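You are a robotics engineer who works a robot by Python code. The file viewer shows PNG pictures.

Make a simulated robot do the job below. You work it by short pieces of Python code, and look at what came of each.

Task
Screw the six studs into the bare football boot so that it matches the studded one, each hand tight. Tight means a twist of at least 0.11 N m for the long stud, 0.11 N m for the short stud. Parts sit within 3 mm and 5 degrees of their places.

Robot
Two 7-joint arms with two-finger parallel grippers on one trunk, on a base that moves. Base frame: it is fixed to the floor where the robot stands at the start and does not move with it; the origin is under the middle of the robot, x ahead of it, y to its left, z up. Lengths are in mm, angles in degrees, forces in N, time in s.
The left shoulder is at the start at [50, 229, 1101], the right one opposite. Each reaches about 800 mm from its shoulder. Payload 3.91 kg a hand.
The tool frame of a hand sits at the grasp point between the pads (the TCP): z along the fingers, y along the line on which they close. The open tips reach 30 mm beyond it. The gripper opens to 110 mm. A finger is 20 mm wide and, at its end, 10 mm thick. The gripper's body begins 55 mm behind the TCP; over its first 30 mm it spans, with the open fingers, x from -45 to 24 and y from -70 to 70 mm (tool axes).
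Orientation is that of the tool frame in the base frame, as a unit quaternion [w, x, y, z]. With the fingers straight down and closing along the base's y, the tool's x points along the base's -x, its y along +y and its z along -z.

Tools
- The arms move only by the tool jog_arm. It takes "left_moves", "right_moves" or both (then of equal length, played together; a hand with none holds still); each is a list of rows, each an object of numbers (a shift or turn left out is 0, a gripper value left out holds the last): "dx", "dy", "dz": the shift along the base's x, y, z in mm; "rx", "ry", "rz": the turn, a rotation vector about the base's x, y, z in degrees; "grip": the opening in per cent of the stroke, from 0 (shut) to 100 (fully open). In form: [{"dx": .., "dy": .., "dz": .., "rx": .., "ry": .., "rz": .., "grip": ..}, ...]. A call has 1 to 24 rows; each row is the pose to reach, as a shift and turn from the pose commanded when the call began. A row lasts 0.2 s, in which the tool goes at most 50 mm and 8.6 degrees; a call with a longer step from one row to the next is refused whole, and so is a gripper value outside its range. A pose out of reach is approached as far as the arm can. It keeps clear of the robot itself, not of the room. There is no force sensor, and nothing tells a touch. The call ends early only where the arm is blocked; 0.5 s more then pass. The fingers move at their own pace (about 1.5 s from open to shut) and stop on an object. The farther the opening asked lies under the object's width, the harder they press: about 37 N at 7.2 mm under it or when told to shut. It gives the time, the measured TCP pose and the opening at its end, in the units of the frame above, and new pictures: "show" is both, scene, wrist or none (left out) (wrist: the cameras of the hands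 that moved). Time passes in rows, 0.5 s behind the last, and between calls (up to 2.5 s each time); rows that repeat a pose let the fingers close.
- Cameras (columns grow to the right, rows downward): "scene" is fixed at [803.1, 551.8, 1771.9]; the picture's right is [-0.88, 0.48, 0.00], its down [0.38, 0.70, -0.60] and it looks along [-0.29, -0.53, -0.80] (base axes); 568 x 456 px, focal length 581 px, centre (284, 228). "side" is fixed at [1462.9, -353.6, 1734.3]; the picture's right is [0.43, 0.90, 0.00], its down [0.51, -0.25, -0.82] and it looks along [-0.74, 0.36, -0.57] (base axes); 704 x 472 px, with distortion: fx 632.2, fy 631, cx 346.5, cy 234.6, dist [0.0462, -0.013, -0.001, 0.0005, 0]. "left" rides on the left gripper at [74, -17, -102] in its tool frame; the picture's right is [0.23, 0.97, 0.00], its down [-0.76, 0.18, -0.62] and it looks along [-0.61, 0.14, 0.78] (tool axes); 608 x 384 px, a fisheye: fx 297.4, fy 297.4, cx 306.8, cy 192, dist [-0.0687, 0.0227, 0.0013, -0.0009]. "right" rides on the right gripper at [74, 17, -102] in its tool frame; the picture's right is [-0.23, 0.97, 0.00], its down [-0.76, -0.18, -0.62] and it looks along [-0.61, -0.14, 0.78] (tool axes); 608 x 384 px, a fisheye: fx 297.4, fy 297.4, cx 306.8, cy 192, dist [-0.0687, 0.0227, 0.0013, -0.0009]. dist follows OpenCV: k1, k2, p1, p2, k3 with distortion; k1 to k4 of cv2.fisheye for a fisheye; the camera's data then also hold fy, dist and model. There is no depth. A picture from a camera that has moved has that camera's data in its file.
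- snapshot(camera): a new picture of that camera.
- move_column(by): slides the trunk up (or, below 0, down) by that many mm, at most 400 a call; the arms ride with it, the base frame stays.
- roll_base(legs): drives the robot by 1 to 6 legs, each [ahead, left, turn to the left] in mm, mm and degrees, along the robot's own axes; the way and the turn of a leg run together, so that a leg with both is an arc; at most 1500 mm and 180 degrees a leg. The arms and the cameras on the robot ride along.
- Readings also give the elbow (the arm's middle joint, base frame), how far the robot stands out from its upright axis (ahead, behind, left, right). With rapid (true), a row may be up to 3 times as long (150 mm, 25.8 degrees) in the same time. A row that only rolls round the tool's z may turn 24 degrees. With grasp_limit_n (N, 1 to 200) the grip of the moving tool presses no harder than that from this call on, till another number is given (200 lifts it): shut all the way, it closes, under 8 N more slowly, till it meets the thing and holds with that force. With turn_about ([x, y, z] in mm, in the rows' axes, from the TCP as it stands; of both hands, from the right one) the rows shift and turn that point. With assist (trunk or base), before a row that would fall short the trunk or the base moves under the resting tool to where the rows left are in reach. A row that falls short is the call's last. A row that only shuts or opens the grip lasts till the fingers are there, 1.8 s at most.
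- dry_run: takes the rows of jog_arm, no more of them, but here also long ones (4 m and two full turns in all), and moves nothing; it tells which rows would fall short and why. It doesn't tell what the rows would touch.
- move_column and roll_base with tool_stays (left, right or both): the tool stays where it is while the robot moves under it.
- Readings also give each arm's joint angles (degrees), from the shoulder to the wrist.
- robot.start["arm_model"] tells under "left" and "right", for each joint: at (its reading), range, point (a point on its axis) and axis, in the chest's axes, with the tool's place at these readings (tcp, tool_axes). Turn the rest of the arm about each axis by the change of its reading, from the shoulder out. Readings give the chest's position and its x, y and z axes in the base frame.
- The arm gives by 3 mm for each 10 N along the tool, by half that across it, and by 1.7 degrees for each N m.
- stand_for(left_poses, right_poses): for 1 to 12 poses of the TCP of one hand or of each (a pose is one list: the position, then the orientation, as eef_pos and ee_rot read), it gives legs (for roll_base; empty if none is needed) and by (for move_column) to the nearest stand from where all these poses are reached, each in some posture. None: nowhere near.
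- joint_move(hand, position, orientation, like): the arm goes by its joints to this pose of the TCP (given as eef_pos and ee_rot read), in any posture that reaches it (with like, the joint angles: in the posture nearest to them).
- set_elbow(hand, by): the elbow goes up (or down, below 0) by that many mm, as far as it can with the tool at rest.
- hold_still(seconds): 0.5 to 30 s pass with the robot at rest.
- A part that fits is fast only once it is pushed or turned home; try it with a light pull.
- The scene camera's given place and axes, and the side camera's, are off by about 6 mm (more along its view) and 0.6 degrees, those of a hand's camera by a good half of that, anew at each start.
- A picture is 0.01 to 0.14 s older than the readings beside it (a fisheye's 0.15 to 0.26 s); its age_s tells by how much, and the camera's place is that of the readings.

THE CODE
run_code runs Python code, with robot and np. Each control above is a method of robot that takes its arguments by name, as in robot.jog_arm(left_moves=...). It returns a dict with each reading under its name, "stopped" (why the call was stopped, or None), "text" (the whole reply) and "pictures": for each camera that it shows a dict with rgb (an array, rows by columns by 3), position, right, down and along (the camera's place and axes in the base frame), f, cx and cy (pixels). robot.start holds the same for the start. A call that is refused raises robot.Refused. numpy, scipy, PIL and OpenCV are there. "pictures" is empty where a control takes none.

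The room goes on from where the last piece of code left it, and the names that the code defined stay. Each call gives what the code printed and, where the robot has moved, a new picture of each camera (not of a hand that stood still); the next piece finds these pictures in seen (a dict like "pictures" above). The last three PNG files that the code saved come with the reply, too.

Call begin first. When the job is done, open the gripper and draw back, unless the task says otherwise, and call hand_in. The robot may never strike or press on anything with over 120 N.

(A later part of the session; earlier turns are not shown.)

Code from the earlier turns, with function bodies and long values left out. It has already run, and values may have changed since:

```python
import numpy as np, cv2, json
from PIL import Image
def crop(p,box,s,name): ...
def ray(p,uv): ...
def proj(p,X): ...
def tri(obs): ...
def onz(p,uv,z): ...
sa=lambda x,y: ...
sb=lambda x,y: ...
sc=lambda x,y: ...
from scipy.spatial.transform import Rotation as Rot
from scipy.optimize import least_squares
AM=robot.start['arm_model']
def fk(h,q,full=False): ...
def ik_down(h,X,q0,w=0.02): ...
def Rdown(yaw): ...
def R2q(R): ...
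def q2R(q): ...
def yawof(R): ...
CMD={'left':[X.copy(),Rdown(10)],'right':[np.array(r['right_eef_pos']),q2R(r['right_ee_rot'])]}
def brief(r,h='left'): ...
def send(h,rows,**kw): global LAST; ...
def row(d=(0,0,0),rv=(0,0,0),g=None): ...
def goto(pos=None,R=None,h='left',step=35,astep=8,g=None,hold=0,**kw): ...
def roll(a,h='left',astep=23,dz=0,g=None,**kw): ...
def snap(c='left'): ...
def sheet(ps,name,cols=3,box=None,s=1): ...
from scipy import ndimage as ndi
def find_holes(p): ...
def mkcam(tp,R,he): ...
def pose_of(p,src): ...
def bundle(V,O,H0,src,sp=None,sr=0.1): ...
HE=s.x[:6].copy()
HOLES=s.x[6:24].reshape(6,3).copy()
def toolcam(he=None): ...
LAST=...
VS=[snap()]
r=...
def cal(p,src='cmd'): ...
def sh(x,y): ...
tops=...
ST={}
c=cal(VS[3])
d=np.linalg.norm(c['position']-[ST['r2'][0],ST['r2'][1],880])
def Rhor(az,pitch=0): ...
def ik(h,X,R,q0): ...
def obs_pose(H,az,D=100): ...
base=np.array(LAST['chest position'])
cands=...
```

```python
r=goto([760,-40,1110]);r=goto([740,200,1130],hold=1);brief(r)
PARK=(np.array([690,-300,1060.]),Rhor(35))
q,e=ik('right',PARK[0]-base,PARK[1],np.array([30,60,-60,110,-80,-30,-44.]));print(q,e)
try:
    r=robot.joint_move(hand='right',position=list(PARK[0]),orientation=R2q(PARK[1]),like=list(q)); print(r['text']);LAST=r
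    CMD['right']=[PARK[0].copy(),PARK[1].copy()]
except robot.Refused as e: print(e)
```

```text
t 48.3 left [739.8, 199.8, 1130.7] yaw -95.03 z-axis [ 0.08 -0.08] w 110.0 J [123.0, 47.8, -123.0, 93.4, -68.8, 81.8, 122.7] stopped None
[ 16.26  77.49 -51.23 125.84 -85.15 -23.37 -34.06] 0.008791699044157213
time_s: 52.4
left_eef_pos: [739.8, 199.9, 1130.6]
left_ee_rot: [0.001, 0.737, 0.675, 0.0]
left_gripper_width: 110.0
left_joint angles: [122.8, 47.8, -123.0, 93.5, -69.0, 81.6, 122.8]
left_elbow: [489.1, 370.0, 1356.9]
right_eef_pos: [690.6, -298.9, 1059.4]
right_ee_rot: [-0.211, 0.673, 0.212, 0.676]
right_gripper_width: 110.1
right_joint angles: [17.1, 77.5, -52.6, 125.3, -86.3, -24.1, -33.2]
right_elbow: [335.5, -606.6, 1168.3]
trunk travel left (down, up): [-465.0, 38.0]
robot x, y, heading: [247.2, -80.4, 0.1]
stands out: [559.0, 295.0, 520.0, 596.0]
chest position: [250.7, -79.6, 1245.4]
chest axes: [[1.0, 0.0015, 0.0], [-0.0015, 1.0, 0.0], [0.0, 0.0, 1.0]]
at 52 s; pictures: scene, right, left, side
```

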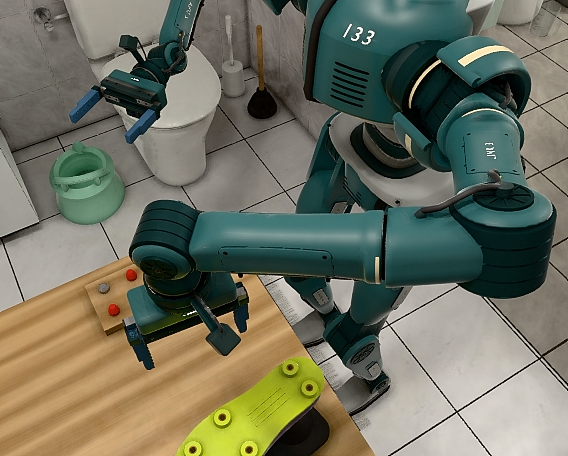

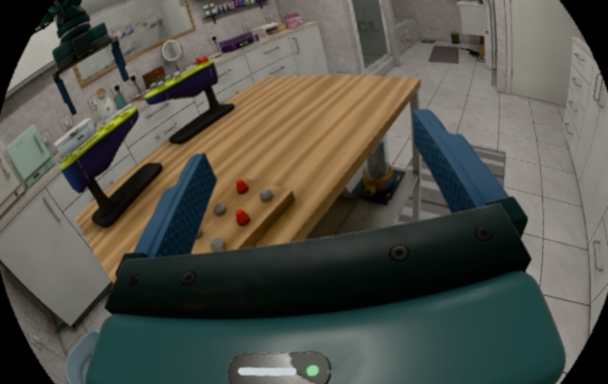

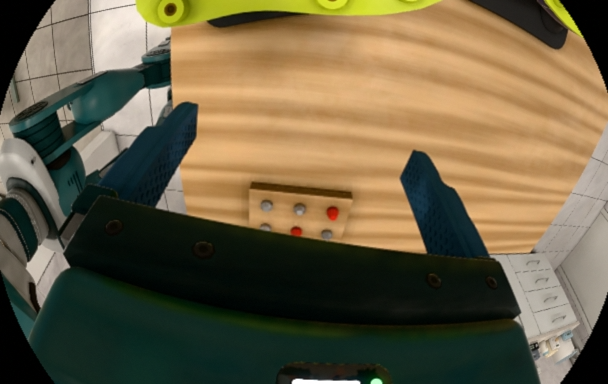

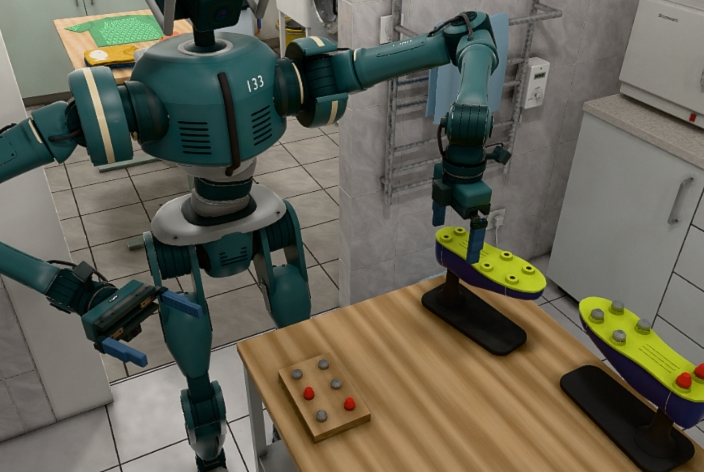

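```python
r=goto([725,-215,905],Rhor(62),h='right',step=25,hold=2);brief(r,'right')
p=snap('right');crop(p,(200,20,440,180),6,'a.png');RB=p
```

```text
t 54.5 right [721.7, -214.4, 906.3] yaw 4.39 z-axis [26.98 50.55] w 110.1 J [44.5, 50.0, -90.1, 83.9, -148.2, -40.1, 22.5] stopped None
at 55 s; pictures: scene, right, side, a.png
```

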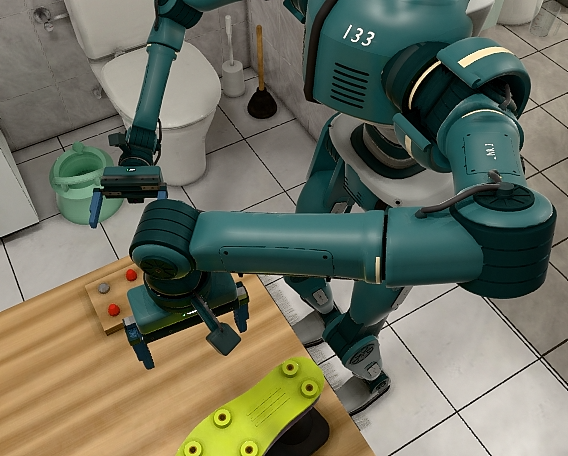

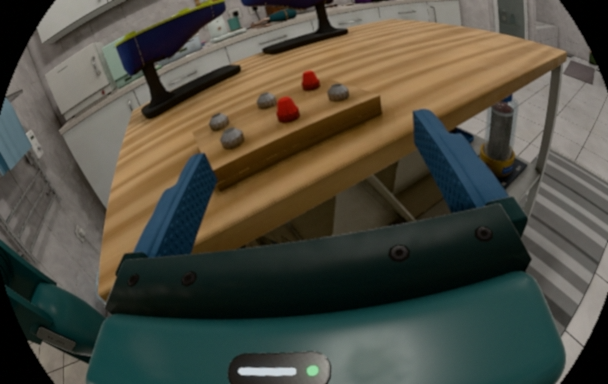

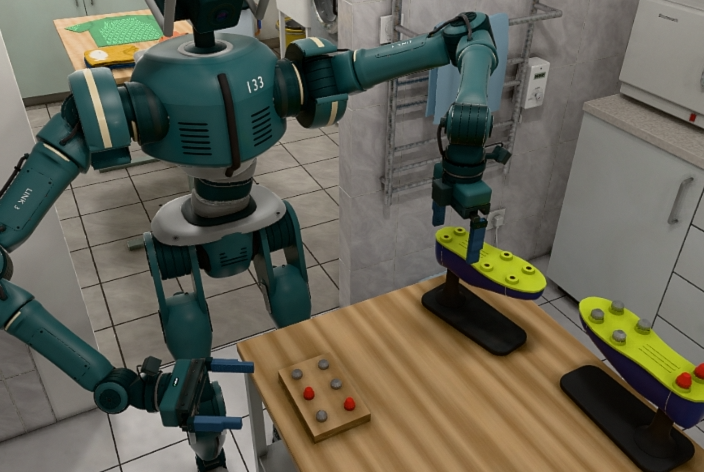

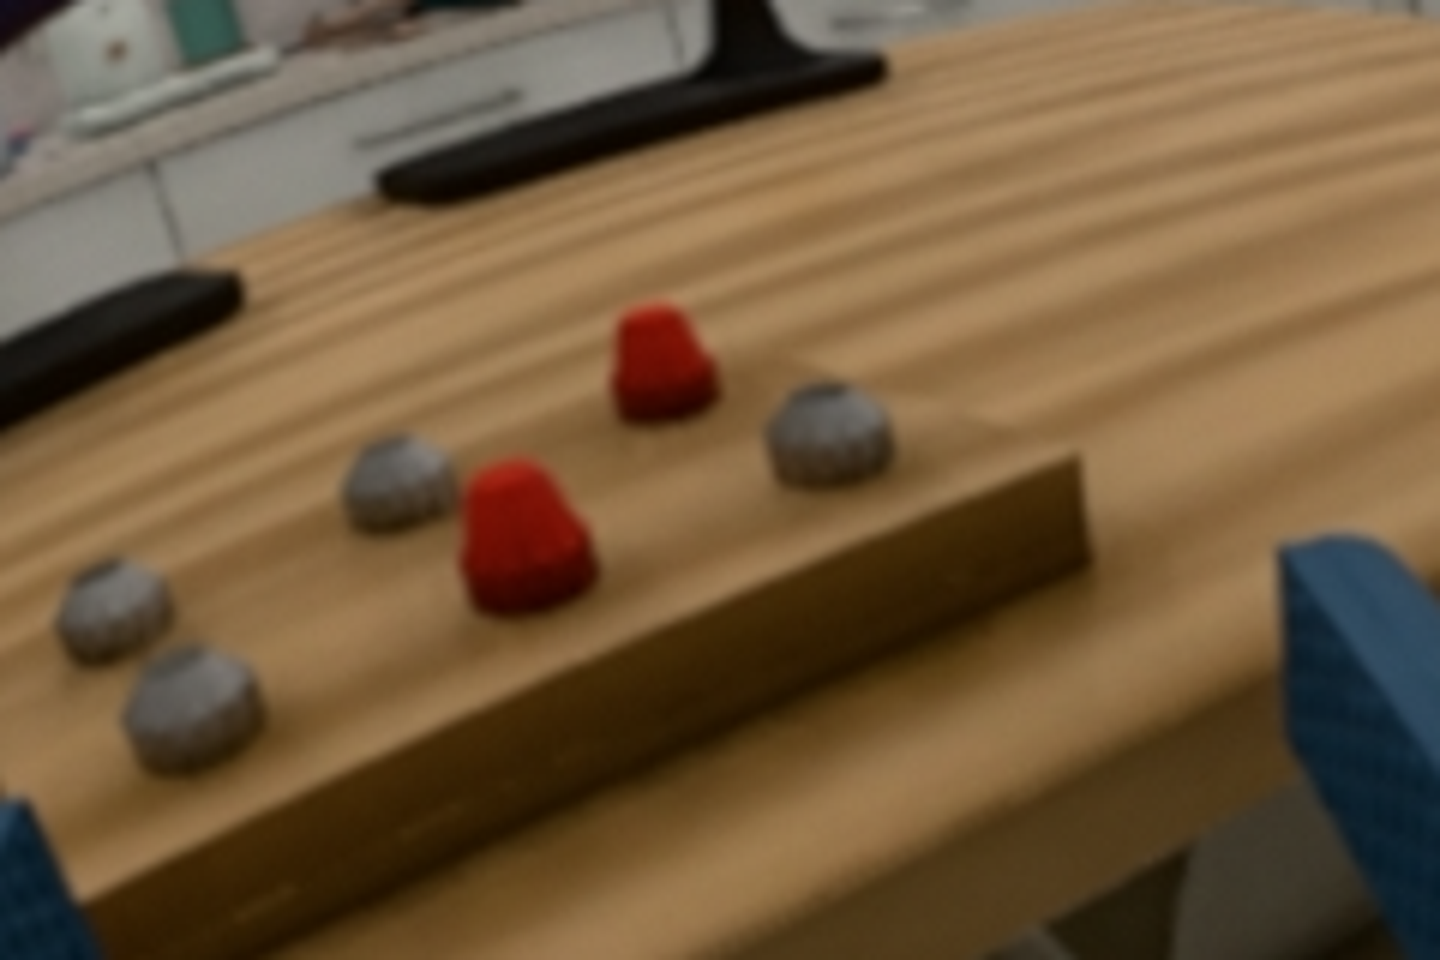

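```python
r=goto([765.6,-60,1110],Rdown(242),g=33);r=goto([765.6,-88.7,960]);r=goto([765.6,-88.7,935],step=10,hold=2);brief(r)
PL=snap();PR=snap('right')
def circ(c,r,n=48):
    a=np.linspace(0,2*np.pi,n,endpoint=False);return np.array(c)+np.c_[r*np.cos(a),r*np.sin(a),0*a]
def overlay(p,box,s,curves,name=None):
    im=np.array(Image.fromarray(p['rgb']).crop(box).resize(((box[2]-box[0])*s,(box[3]-box[1])*s),Image.BICUBIC))
    for c in curves:
        q=((np.array(c)+.5-box[:2])*s-.5)*16
        cv2.polylines(im,[q.round().astype(np.int32)],True,(255,255,255),1,cv2.LINE_AA,4)
    if name: Image.fromarray(im).save(name)
    return im
c=cal(PL);b=np.r_[ST['r1'][:2],876]
overlay(PL,(255,75,365,185),8,[proj(c,circ(b,9.5)),proj(c,circ(b+[0,0,19],5))],'a.png')
crop(PR,(220,20,380,140),7,'b.png')
```

```text
t 59.3 left [767.2, -88.0, 936.0] yaw -117.90 z-axis [-0.2  -0.12] w 36.3 J [92.8, 0.5, -120.9, 64.5, -72.7, 63.8, 121.2] stopped None
at 59 s; pictures: scene, right, left, side, a.png, b.png
```

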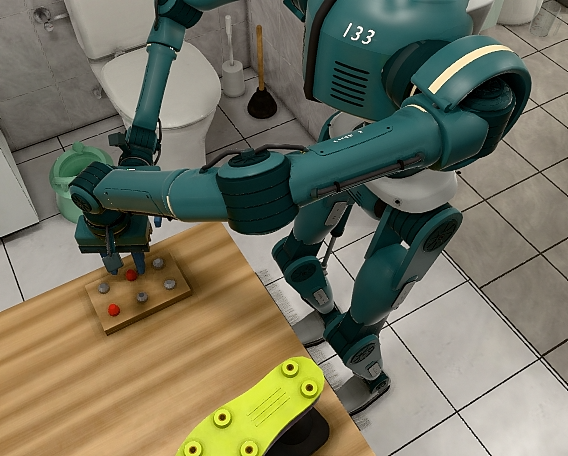

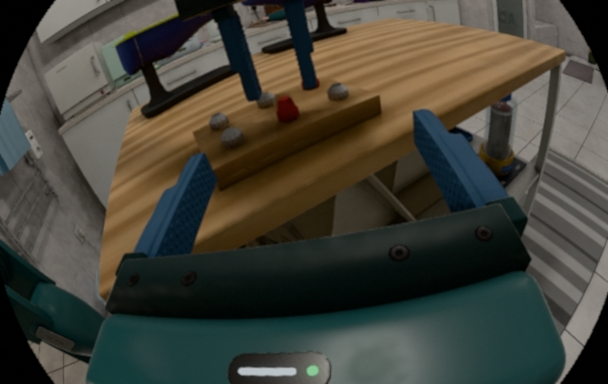

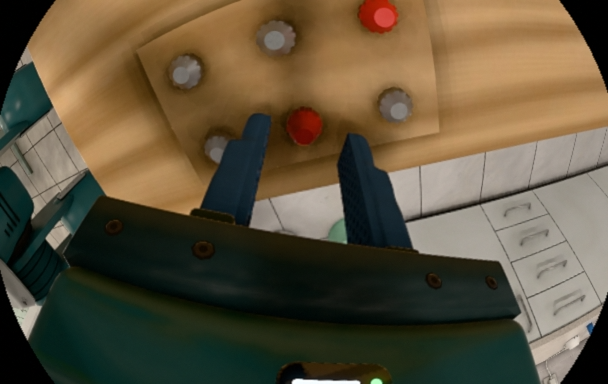

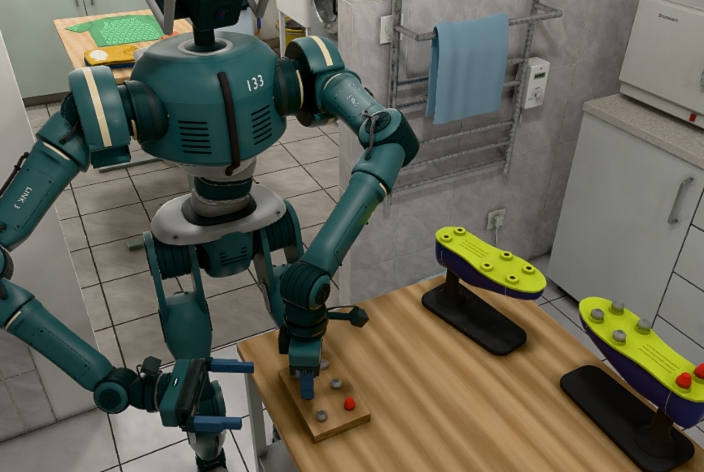

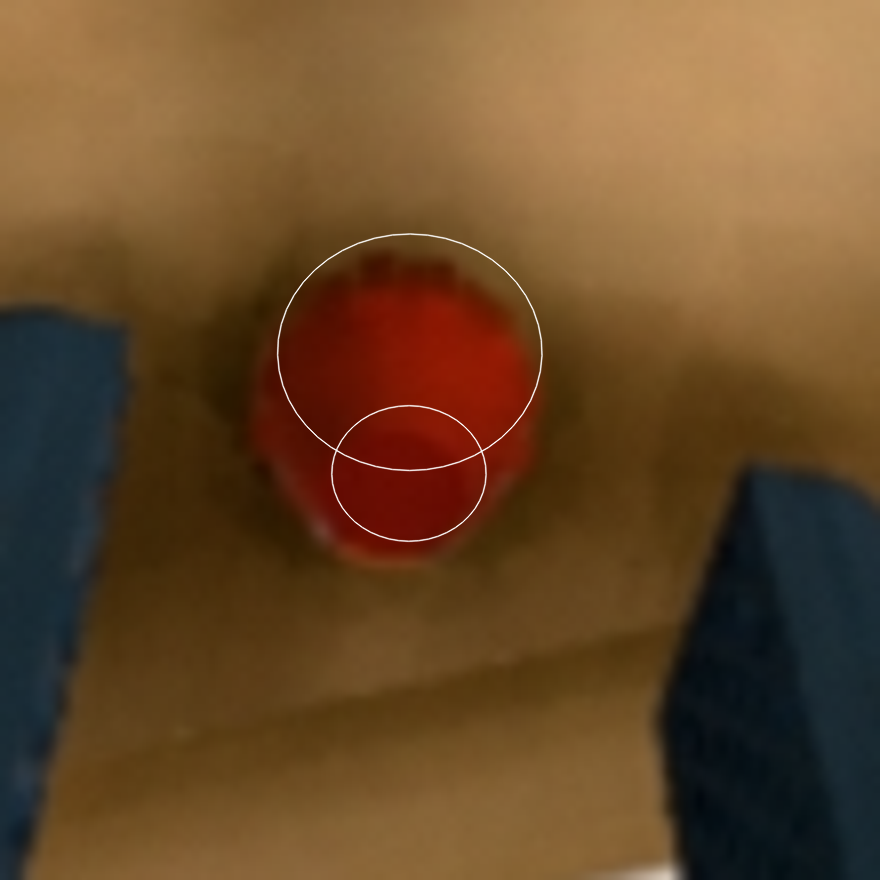

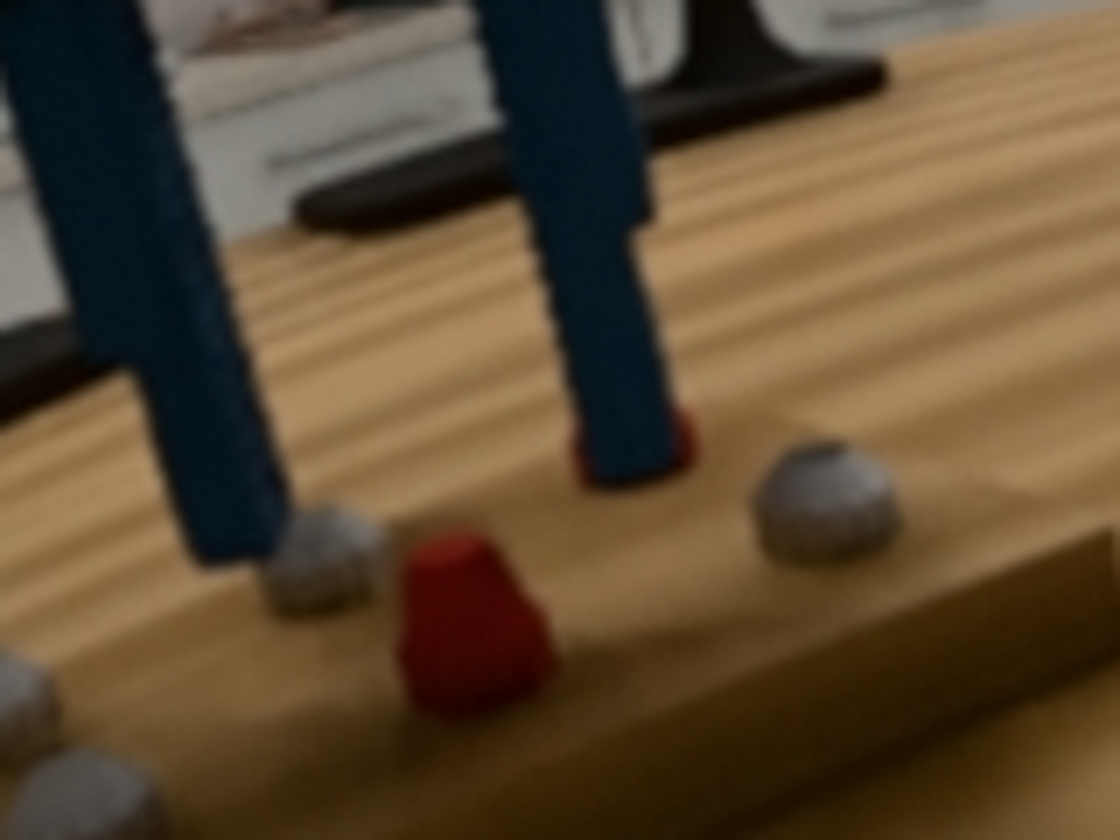

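```python
from scipy.spatial import ConvexHull
SH={'g':13.0,'r':19.0}
def stud_pts(b,kind,R=np.eye(3),rc=9.3):
    P=np.r_[circ([0,0,0],rc),circ([0,0,6.5],rc),circ([0,0,SH[kind]],5)]
    return np.array(b)+P@R.T
def hull(c,P):
    q=proj(c,P);return q[ConvexHull(q).vertices]
def soft(p,kind):
    im=p['rgb'].astype(float)+1;R_,G,B=im[...,0],im[...,1],im[...,2]
    if kind=='r': return np.clip((0.62-G/R_)/0.4,0,1)*(R_>25)*(R_>B)
    return np.clip((B/G-0.6)/0.25,0,1)*np.clip((R_/B-0.65)/0.2,0,1)*(G>35)
def blob(p,kind,poly,grow=5):
    s=soft(p,kind);m=np.zeros(s.shape,np.uint8);cv2.fillPoly(m,[poly.round().astype(np.int32)],1)
    roi=ndi.binary_dilation(m,iterations=grow);lab,n=ndi.label((s>0.5)&roi)
    if n==0: return None
    k=np.argmax(ndi.sum(m,lab,range(1,n+1)))+1;core=ndi.binary_fill_holes(lab==k)
    w=np.maximum(s*ndi.binary_dilation(core,iterations=2),ndi.binary_erosion(core))
    ys,xs=np.mgrid[:s.shape[0],:s.shape[1]]
    return np.array([(w*xs).sum()/w.sum(),(w*ys).sum()/w.sum(),w.sum()])
def pc(poly):
    M=cv2.moments(poly.astype(np.float32));return np.array([M['m10']/M['m00'],M['m01']/M['m00'],M['m00']])
SB={k:np.r_[ST[k][:2],876.] for k in['g1','g2','g3','g4','r1','r2']}
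def stud_obs(p,keys,src='read'):
    c=cal(p,src);o={}
    for k in keys:
        h=hull(c,stud_pts(SB[k],k[0]))
        if h[:,1].min()<2 or h[:,1].max()>215: continue
        b=blob(p,k[0],h)
        if b is not None and 0.85<b[2]/pc(h)[2]<1.15: o[k]=b
    return o
VV=VS[1:]+[PL];OO=[stud_obs(p,SB) for p in VV]
keys=list(SB)
def f(x):
    res=[]
    for i,(p,o) in enumerate(zip(VV,OO)):
        tp=(p['tp']+pose_of(p,'cam')[0])/2;e=x[18+6*i:24+6*i]
        c=mkcam(tp+e[:3],Rot.from_rotvec(np.radians(e[3:])).as_matrix()@p['cmd'][1],HE)
        res+=list(e[:3]/0.5*0.3)+list(e[3:]/0.1*0.3)
        for k,b in o.items():
            j=keys.index(k);res+=list(pc(hull(c,stud_pts(x[3*j:3*j+3],k[0])))[:2]-b[:2])
    zs=x[2:18:3];res+=list((zs-zs.mean())*3)
    return np.array(res)
s=least_squares(f,np.r_[np.concatenate([SB[k] for k in keys]),np.zeros(6*len(VV))]+0.01,diff_step=None,jac='3-point',x_scale=1,method='trf') if False else None
def lsq(f,x0,h=0.05,it=6):
    x=np.array(x0,float)
    for _ in range(it):
        r0=f(x);J=np.array([(f(x+h*e)-r0)/h for e in np.eye(len(x))]).T
        x=x-np.linalg.lstsq(J,r0,rcond=None)[0]
    return x,f(x)
x,res=lsq(f,np.r_[np.concatenate([SB[k] for k in keys]),np.zeros(6*len(VV))],it=3)
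print([list(o) for o in OO]);print(x[:18].reshape(6,3));print(x[18:].reshape(-1,6));print(np.sqrt((res**2).mean()),abs(res).max())
```

```text
[['r1', 'r2'], ['r1', 'r2'], ['g4', 'r1', 'r2'], ['r1', 'r2'], ['g4', 'r1']]
[[713.23 -89.36 878.56]
 [712.33 -36.91 878.56]
 [764.57 -36.05 878.56]
 [817.98 -89.59 878.58]
 [764.97 -89.22 878.58]
 [816.61 -36.41 878.54]]
[[-0.08 -0.34  0.12 -0.01 -0.    0.01]
 [ 0.01  0.32  0.15  0.03 -0.01 -0.03]
 [-0.13  0.25  0.01  0.01 -0.   -0.03]
 [ 0.1  -0.11 -0.14 -0.01 -0.    0.  ]
 [ 0.09 -0.12 -0.15 -0.    0.02  0.04]]
0.11339425324083793 0.3423631025748364
at 59 s; pictures: none, as the robot has not moved
```

```python
for i,p in enumerate(VV):
    c=cal(p,'read')
    for k in keys:
        h=hull(c,stud_pts(SB[k],k[0]));b=blob(p,k[0],h)
        print(i,k,None if b is None else (b-pc(h))[:2].round(1), None if b is None else round(b[2]/pc(h)[2],2),end=' | ')
    print()
p=PL;im=p['rgb'].astype(float)+1
a=np.clip((im[...,2]/im[...,0])*255,0,255).astype(np.uint8)
sheet([p['rgb'],np.dstack([a]*3),np.dstack([(soft(p,'g')*255).astype(np.uint8)]*3)],'a.png',1,(150,0,450,170),3)
```

```text
0 g1 [1.4 0.7] 0.82 | 0 g2 [0.6 2.2] 0.83 | 0 g3 [-0.   1.1] 0.8 | 0 g4 [ 0.5 -0.9] 0.8 | 0 r1 [0.5 0.7] 1.11 | 0 r2 [-0.4  0.3] 1.0 | 
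1 g1 [-2.6 -3.7] 0.88 | 1 g2 [-1.3 -1.8] 0.81 | 1 g3 [-1.2  0.1] 0.79 | 1 g4 [-3.2  1.7] 0.84 | 1 r1 [-1.4 -1. ] 1.09 | 1 r2 [-1.  0.] 0.99 | 
2 g1 [1.4 4. ] 0.83 | 2 g2 [0.1 3.5] 0.81 | 2 g3 [1.9 1.3] 0.79 | 2 g4 [3.2 0.8] 0.88 | 2 r1 [1.2 2. ] 1.1 | 2 r2 [1.  0.1] 1.1 | 
3 g1 [-1.7  3. ] 0.85 | 3 g2 [-0.7  1.5] 0.83 | 3 g3 [-0.9  0.6] 0.77 | 3 g4 [0.4 3.4] 0.83 | 3 r1 [-1.   0.9] 1.07 | 3 r2 [0.2 0.8] 1.02 | 
4 g1 [-3.8  3.2] 0.6 | 4 g2 [-1.   2.9] 0.79 | 4 g3 [2.7 0.8] 0.79 | 4 g4 [3.6 4. ] 0.9 | 4 r1 [0.3 2.6] 1.08 | 4 r2 [2.7 0.9] 1.04 |
at 59 s; pictures: a.png
```

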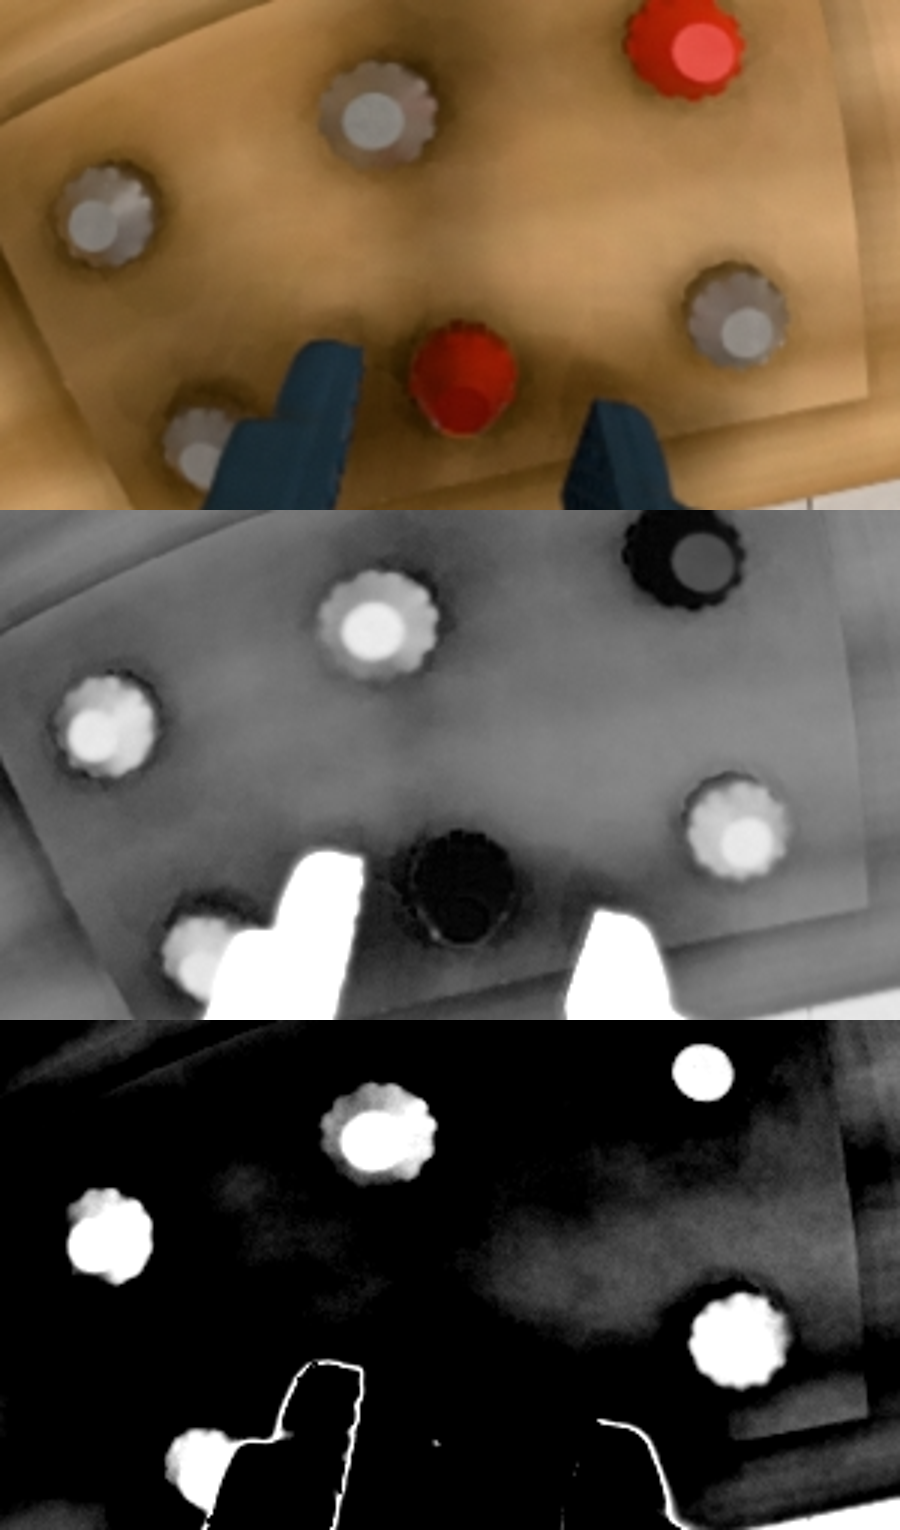

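```python
def feat(p):
    im=np.log(p['rgb'].astype(float)+12);L=im.mean(2)
    return np.dstack([L,2*(im[...,0]-im[...,1]),2*(im[...,2]-im[...,1])])
def samp(Fe,q):
    return np.stack([ndi.map_coordinates(Fe[...,k],[q[...,1],q[...,0]],order=1,mode='nearest') for k in range(3)],-1)
def fit_circle(c,X,r,rng=7,dr=0.45,Fe=None):
    Fe=feat(c) if Fe is None else Fe
    qi=proj(c,circ(X,r-dr));qo=proj(c,circ(X,r+dr));best=np.zeros(2)
    for R_,st in[(rng,0.5),(0.6,0.1)]:
        g=np.arange(-R_,R_+1e-6,st);D=np.stack(np.meshgrid(g,g),-1).reshape(-1,2)+best
        a=samp(Fe,qi[None]+D[:,None]);b=samp(Fe,qo[None]+D[:,None])
        sc_=np.sqrt(np.linalg.norm(a-b,axis=-1)).mean(1)-1.5*np.linalg.norm(a-np.median(a,1)[:,None],axis=-1).mean(1)
        best=D[sc_.argmax()]
    return proj(c,X)[0]+best,sc_.max()
OT=[]
for i,p in enumerate(VV):
    c=cal(p,'read');Fe=feat(p)
    for j,k in enumerate(keys):
        uv,sc_=fit_circle(c,ST[k],4.9,Fe=Fe)
        if not(i==4 and k=='g1'): OT.append((i,j,*uv))
def f(x):
    res=[]
    for i,p in enumerate(VV):
        tp=(p['tp']+pose_of(p,'cam')[0])/2;e=x[18+6*i:24+6*i]
        c=mkcam(tp+e[:3],Rot.from_rotvec(np.radians(e[3:])).as_matrix()@p['cmd'][1],HE)
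        res+=list(e[:3]/0.5*0.3)+list(e[3:]/0.1*0.3)
        for ii,j,u,v in OT:
            if ii==i: res+=list(proj(c,x[3*j:3*j+3])[0]-[u,v])
    return np.array(res)
x,res=lsq(f,np.r_[np.concatenate([ST[k] for k in keys]),np.zeros(6*len(VV))],it=3)
print(keys);print(x[:18].reshape(6,3));print(x[18:].reshape(-1,6));print(np.sqrt((res**2).mean()),abs(res).max())
```

```text
['g1', 'g2', 'g3', 'g4', 'r1', 'r2']
[[712.99 -89.96 890.27]
 [712.06 -37.66 890.09]
 [764.32 -36.95 890.18]
 [817.28 -88.59 890.41]
 [765.01 -89.26 895.53]
 [816.61 -36.39 895.76]]
[[-0.15 -0.41  0.42 -0.02  0.02 -0.  ]
 [ 0.05  0.39 -0.07  0.02 -0.03  0.04]
 [-0.11  0.32 -0.01  0.02  0.   -0.06]
 [ 0.18 -0.03 -0.21  0.   -0.   -0.02]
 [ 0.03 -0.26 -0.12 -0.02  0.01  0.04]]
0.10127454987494475 0.24929724349864527
at 59 s; pictures: none, as the robot has not moved
```

```python
for j,k in enumerate(keys): ST[k]=x[3*j:3*j+3].copy()
INBLOCK=list(keys)
def finger_mask(p):
    im=p['rgb'].astype(float)+1
    return ((im[...,2]>im[...,0]*1.35)&(im[...,0]<110))
def pnp(p,pts,uvs,sp=0.6,sr=0.12):
    tp=(p['tp']+pose_of(p,'cam')[0])/2;R0=p['cmd'][1]
    def f(e):
        c=mkcam(tp+e[:3],Rot.from_rotvec(np.radians(e[3:])).as_matrix()@R0,HE)
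        return np.r_[(proj(c,pts)-uvs).ravel(),e[:3]/sp*0.2,e[3:]/sr*0.2]
    s=least_squares(f,np.zeros(6),loss='soft_l1',f_scale=0.3)
    return tp+s.x[:3],s.x[3:],np.abs(s.fun[:-6]).max()
def loc_block(p):
    c=cal(p,'read');Fe=feat(p);fm=finger_mask(p);pts=[];uvs=[];used=[]
    for k in INBLOCK:
        q=proj(c,circ(ST[k],7))
        if q[:,1].min()<2 or q[:,1].max()>200 or q[:,0].min()<60 or q[:,0].max()>550: continue
        if fm[q[:,1].round().astype(int),q[:,0].round().astype(int)].mean()>0.1: continue
        uv,_=fit_circle(c,ST[k],4.9,Fe=Fe,rng=5);pts.append(ST[k]);uvs.append(uv);used.append(k)
    t,e,m=pnp(p,np.array(pts),np.array(uvs));print('  block loc',t,'rot',e,'maxres %.2f'%m,used,'cmd',p['cmd'][0]);return t
t=loc_block(PL)
tgt=np.r_[ST['r1'][:2],915]
r=goto(CMD['left'][0]+tgt-t,step=6,hold=2);brief(r)
PL=snap();t=loc_block(PL)
PR=snap('right');crop(PR,(220,50,360,140),8,'b.png');crop(PL,(235,75,385,195),6,'a.png')
```

```text
block loc [766.16 -88.49 935.34] rot [-0.03  0.04  0.06] maxres 0.19 ['g2', 'g3', 'g4', 'r1', 'r2'] cmd [765.6 -88.7 935. ]
t 60.5 left [763.0, -89.7, 914.9] yaw -117.99 z-axis [-0.2  -0.12] w 36.3 J [90.5, -0.4, -121.7, 62.9, -73.6, 62.3, 121.0] stopped None
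  block loc [764.37 -90.17 915.6 ] rot [-0.02  0.01 -0.05] maxres 0.29 ['g2', 'g3', 'g4', 'r1'] cmd [764.45 -89.47 914.66]
at 61 s; pictures: scene, left, side, b.png, a.png
```

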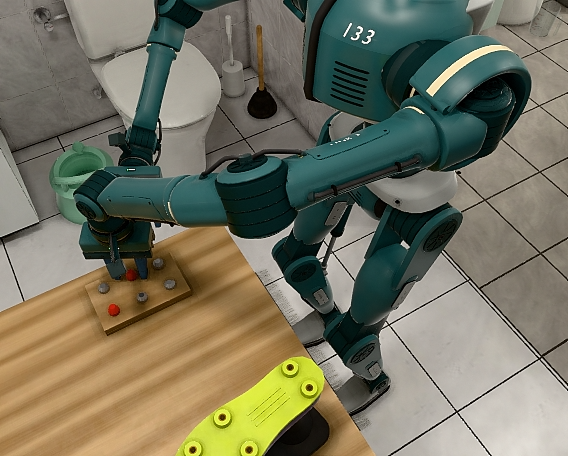

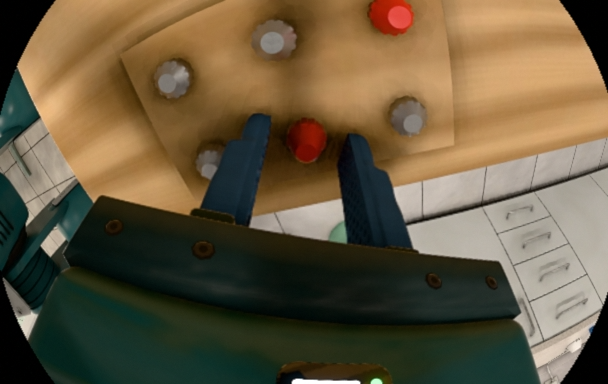

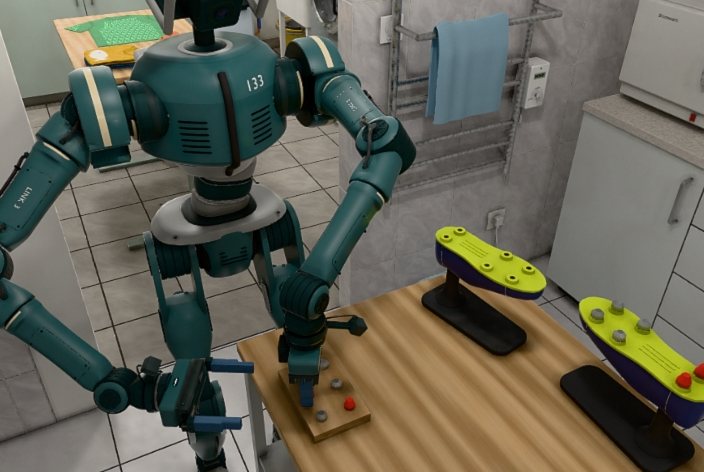

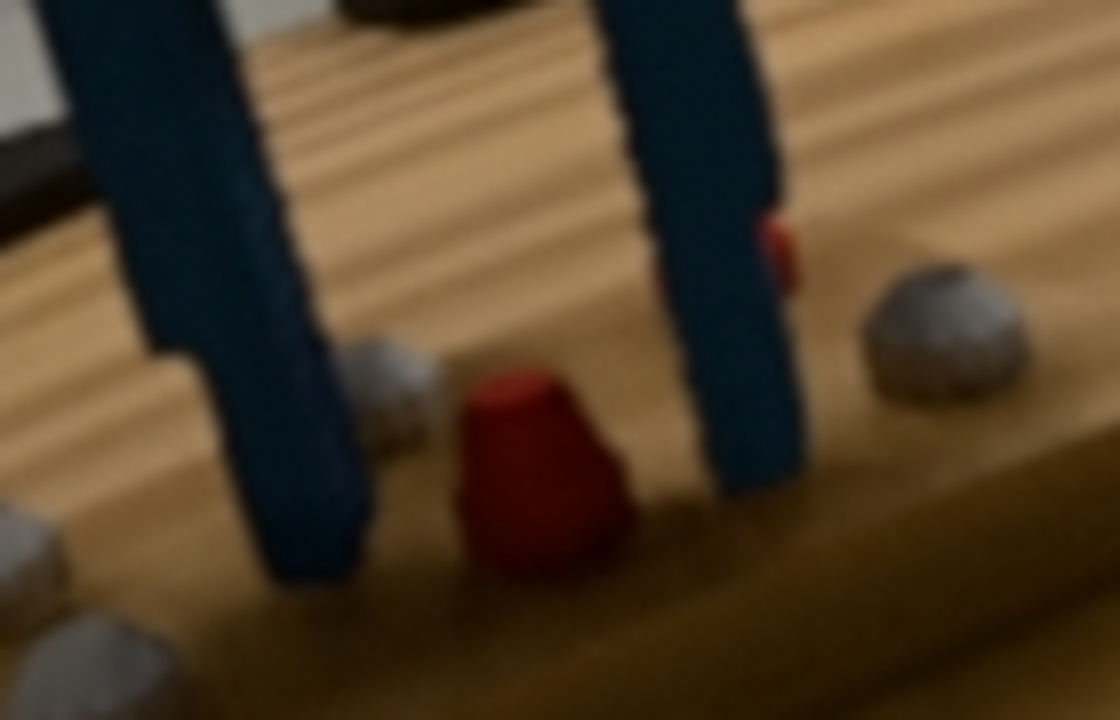

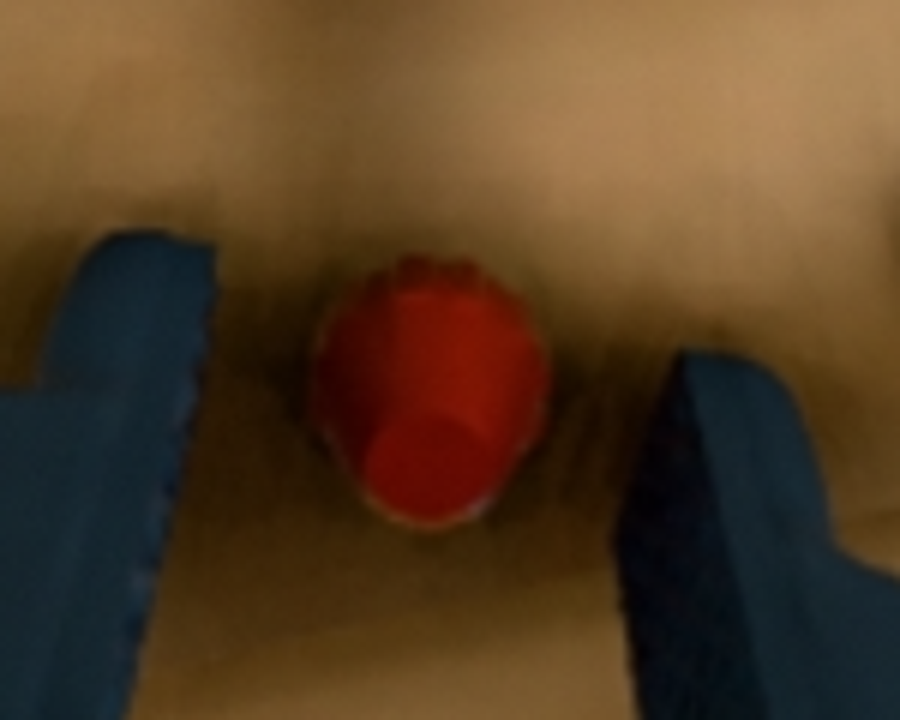

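```python
def adj(p,e):
    c=dict(p);Rm=Rot.from_rotvec(np.radians(e[3:])).as_matrix()
    c['position']=p['position']+e[:3]
    for k in('right','down','along'): c[k]=Rm@p[k]
    return c
z6=lambda x,y:(200+x/6-.5,20+y/6-.5)
man={'g1':(188,664),'g2':(100,573),'g3':(390,447),'g4':(822,392),'r1':(505,476),'r2':(650,313)}
f=lambda e:np.r_[(proj(adj(RB,e),[ST[k] for k in man])-np.array([z6(*v) for v in man.values()])).ravel(),e[:3]/4*0.3,e[3:]/0.4*0.3]
s=least_squares(f,np.zeros(6));print(s.x,s.fun);cR=adj(RB,s.x);cR['rgb']=PR['rgb']
def tips(t,R,w,z=30):
    return [t+np.array([[10,sg*w/2,z],[10,sg*(w/2+10),z],[-10,sg*(w/2+10),z],[-10,sg*w/2,z]])@R.T for sg in(1,-1)]
cur=[proj(cR,q) for q in tips(t,CMD['left'][1],36.3)]
for k in['r1','g4','g1']: cur+=[proj(cR,circ(ST[k],5)),proj(cR,circ(np.r_[ST[k][:2],876.5],9.5))]
overlay(PR,(215,60,360,160),10,cur,'a.png')
for uv in[(1080,455),(1092,568)]: print(onz(cR,z6(*uv),876.5),onz(cR,z6(*uv),857))
```

```text
[-2.8  -2.44  0.14 -0.41  0.2  -0.22] [-0.83 -0.25  0.51  0.2  -0.13 -0.14 -0.16 -0.25  0.77  0.36 -0.12  0.13 -0.21 -0.18  0.01 -0.31  0.15 -0.17]
[ 844.93 -114.7   876.5 ] [875.12 -76.55 857.  ]
[ 819.41 -146.45  876.5 ] [ 844.72 -114.38  857.  ]
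at 61 s; pictures: a.png
```

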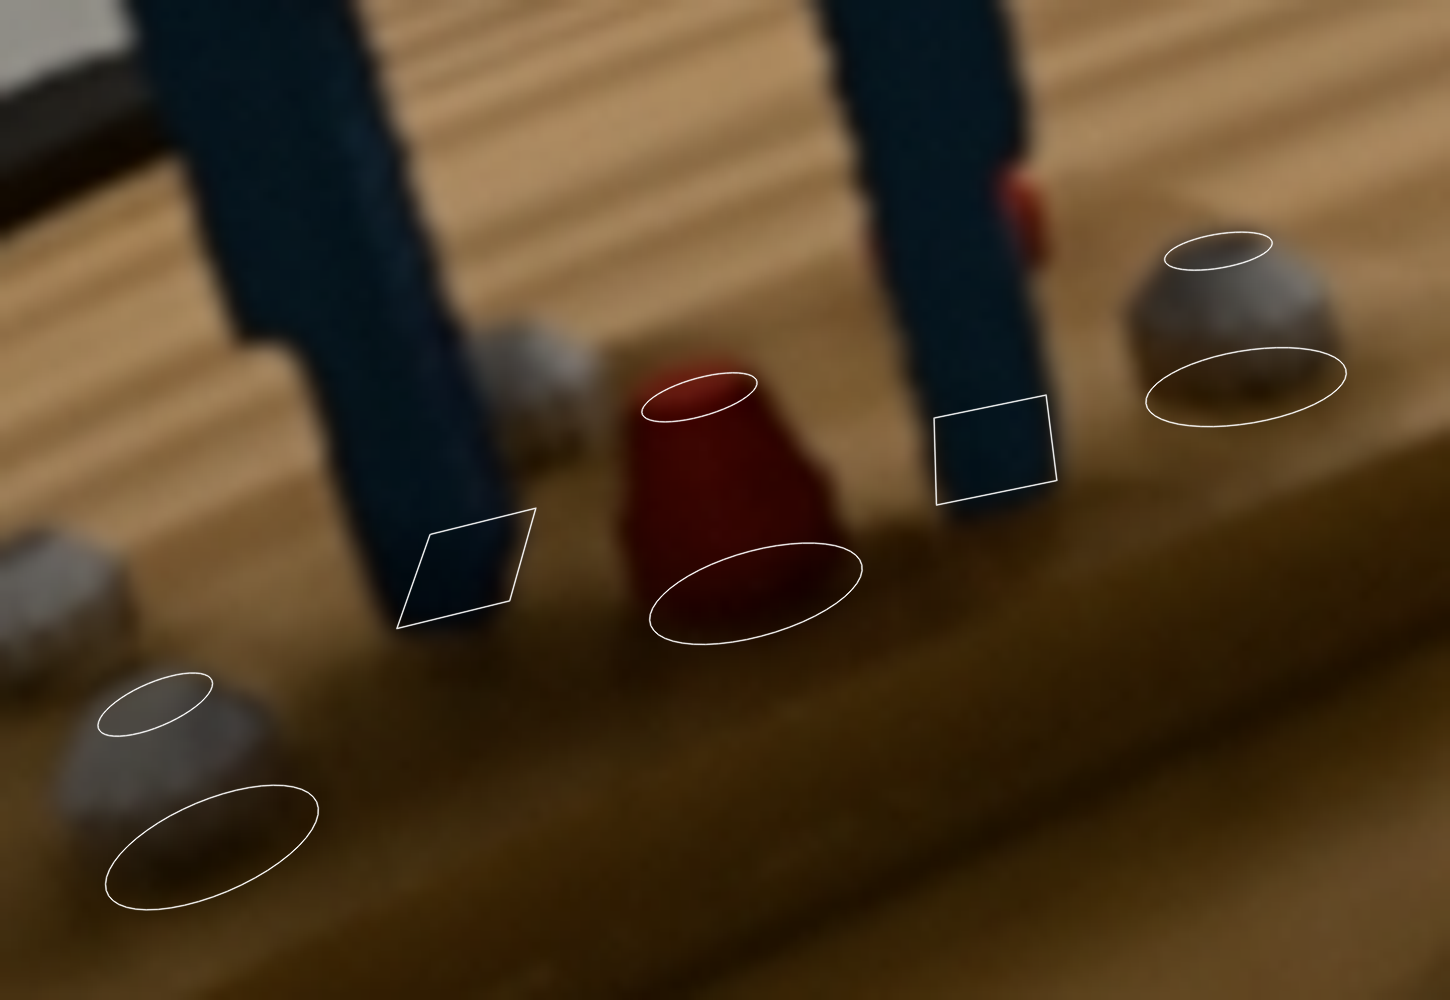

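```python
r=goto(CMD['left'][0]+[0.6,0.9,-2.5],hold=1);PL=snap();t=loc_block(PL)
ims=[]
for i in range(6):
    r=goto(CMD['left'][0]+[0,0,-1],hold=1);PL=snap();print(r['left_eef_pos']);t=loc_block(PL);ims.append(snap('right'))
    if t[2]-CMD['left'][0][2]>2.2: break
sheet(ims,'a.png',3,(240,80,335,140),6)
```

```text
block loc [764.97 -88.98 911.97] rot [-0.02  0.03 -0.03] maxres 0.21 ['g2', 'g3', 'g4', 'r1', 'r2'] cmd [765.05 -88.57 912.16]
[765.1, -88.3, 911.8]
  block loc [764.96 -88.9  911.89] rot [-0.03  0.03  0.  ] maxres 0.32 ['g2', 'g3', 'g4', 'r1', 'r2'] cmd [765.05 -88.57 911.16]
[764.5, -88.3, 910.4]
  block loc [765.05 -88.91 911.73] rot [-0.03  0.03  0.04] maxres 0.25 ['g2', 'g3', 'g4', 'r1', 'r2'] cmd [765.05 -88.57 910.16]
[764.5, -88.3, 910.4]
  block loc [764.97 -88.91 910.34] rot [-0.07  0.03  0.02] maxres 0.17 ['g2', 'g3', 'g4', 'r1', 'r2'] cmd [765.05 -88.57 909.16]
[764.5, -88.3, 910.4]
  block loc [764.92 -88.91 910.35] rot [-0.03  0.   -0.02] maxres 0.21 ['g2', 'g3', 'g4', 'r1', 'r2'] cmd [765.05 -88.57 908.16]
[764.7, -88.4, 910.4]
  block loc [764.99 -88.94 910.32] rot [-0.04  0.04  0.02] maxres 0.15 ['g2', 'g3', 'g4', 'r1', 'r2'] cmd [765.05 -88.57 907.16]
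at 64 s; pictures: scene, right, left, side, a.png
```

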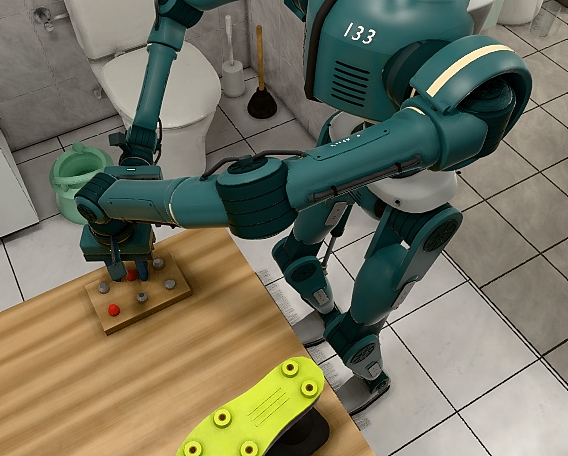

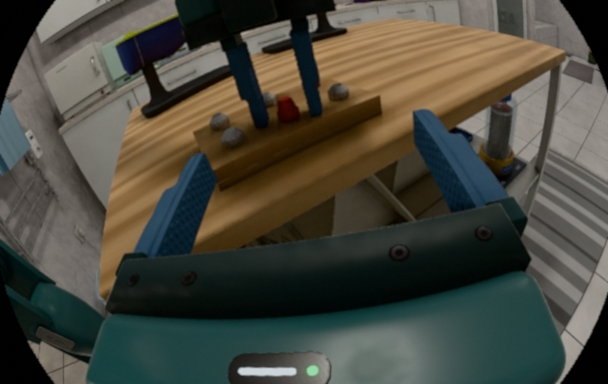

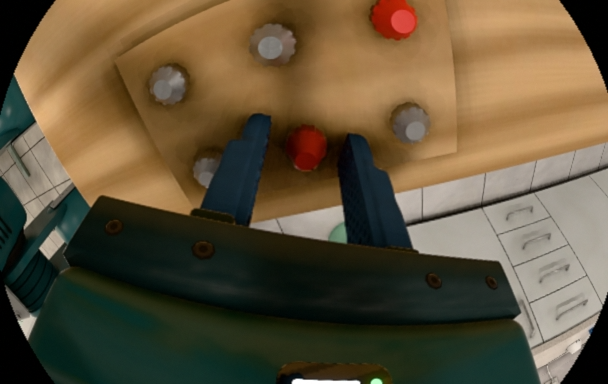

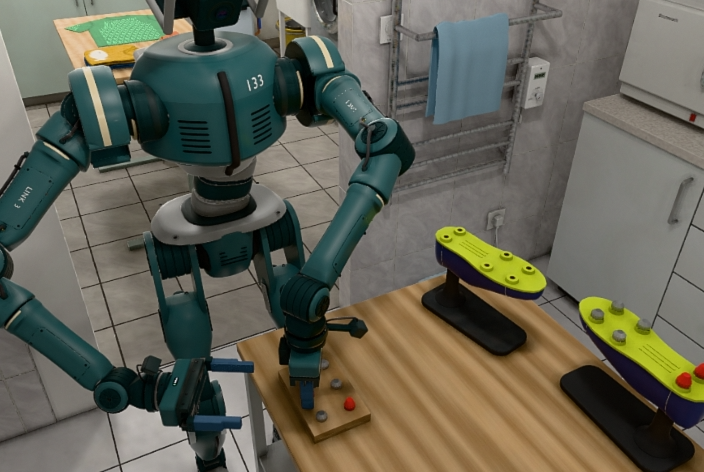

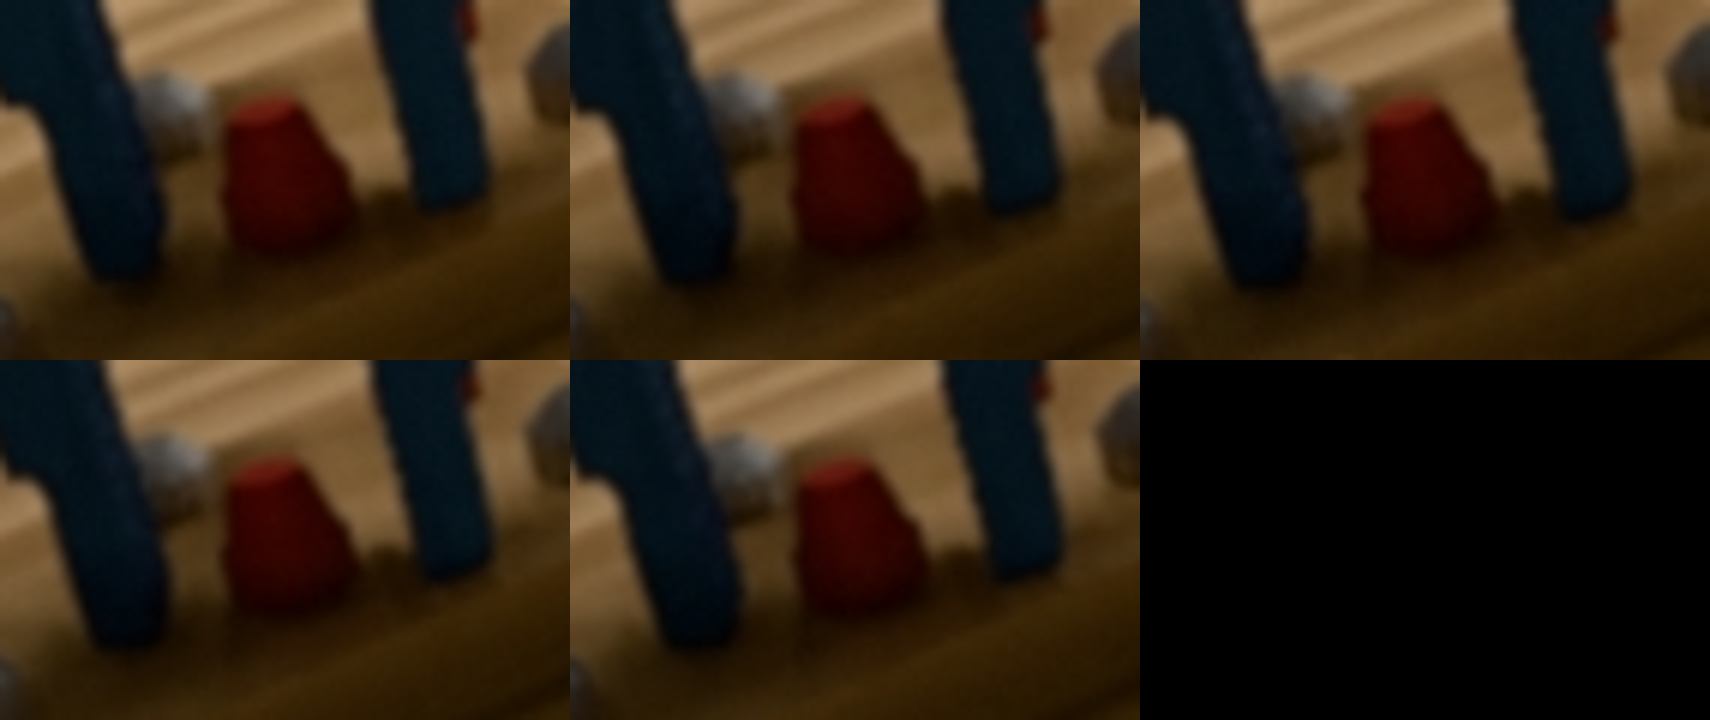

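```python
def settle(s=0.5):
    global LAST
    LAST=robot.hold_still(seconds=s);return LAST
r=goto(np.r_[CMD['left'][0][:2],911.6],hold=2);settle();PL=snap();t=loc_block(PL)
r=send('left',[row(g=0)],grasp_limit_n=25);settle(1.0);brief(LAST);P1=snap();t=loc_block(P1);R1=snap('right')
INBLOCK.remove('r1')
r=goto(CMD['left'][0]+[0,0,20],step=3,hold=1);settle();brief(LAST);P2=snap();R2=snap('right')
sheet([PL,P1,P2],'a.png',3,(265,100,355,190),7);sheet([R1,R2],'b.png',2,(240,50,335,140),9)
```

```text
block loc [766.   -89.52 912.2 ] rot [0.   0.04 0.04] maxres 0.09 ['g2', 'g3', 'g4', 'r1', 'r2'] cmd [765.05 -88.57 911.6 ]
t 67.4 left [765.6, -88.6, 912.2] yaw -117.90 z-axis [-0.2  -0.12] w 18.2 J [90.0, -0.6, -121.7, 62.2, -73.7, 62.2, 120.6] stopped None
  block loc [765.93 -89.52 912.21] rot [0.01 0.01 0.04] maxres 1.93 ['g1', 'g2', 'g3', 'g4', 'r1', 'r2'] cmd [765.05 -88.57 911.6 ]
t 69.8 left [765.9, -87.7, 931.8] yaw -117.90 z-axis [-0.2  -0.12] w 18.2 J [92.4, 0.4, -120.8, 64.4, -73.0, 63.6, 121.3] stopped None
at 70 s; pictures: scene, right, left, side, a.png, b.png
```

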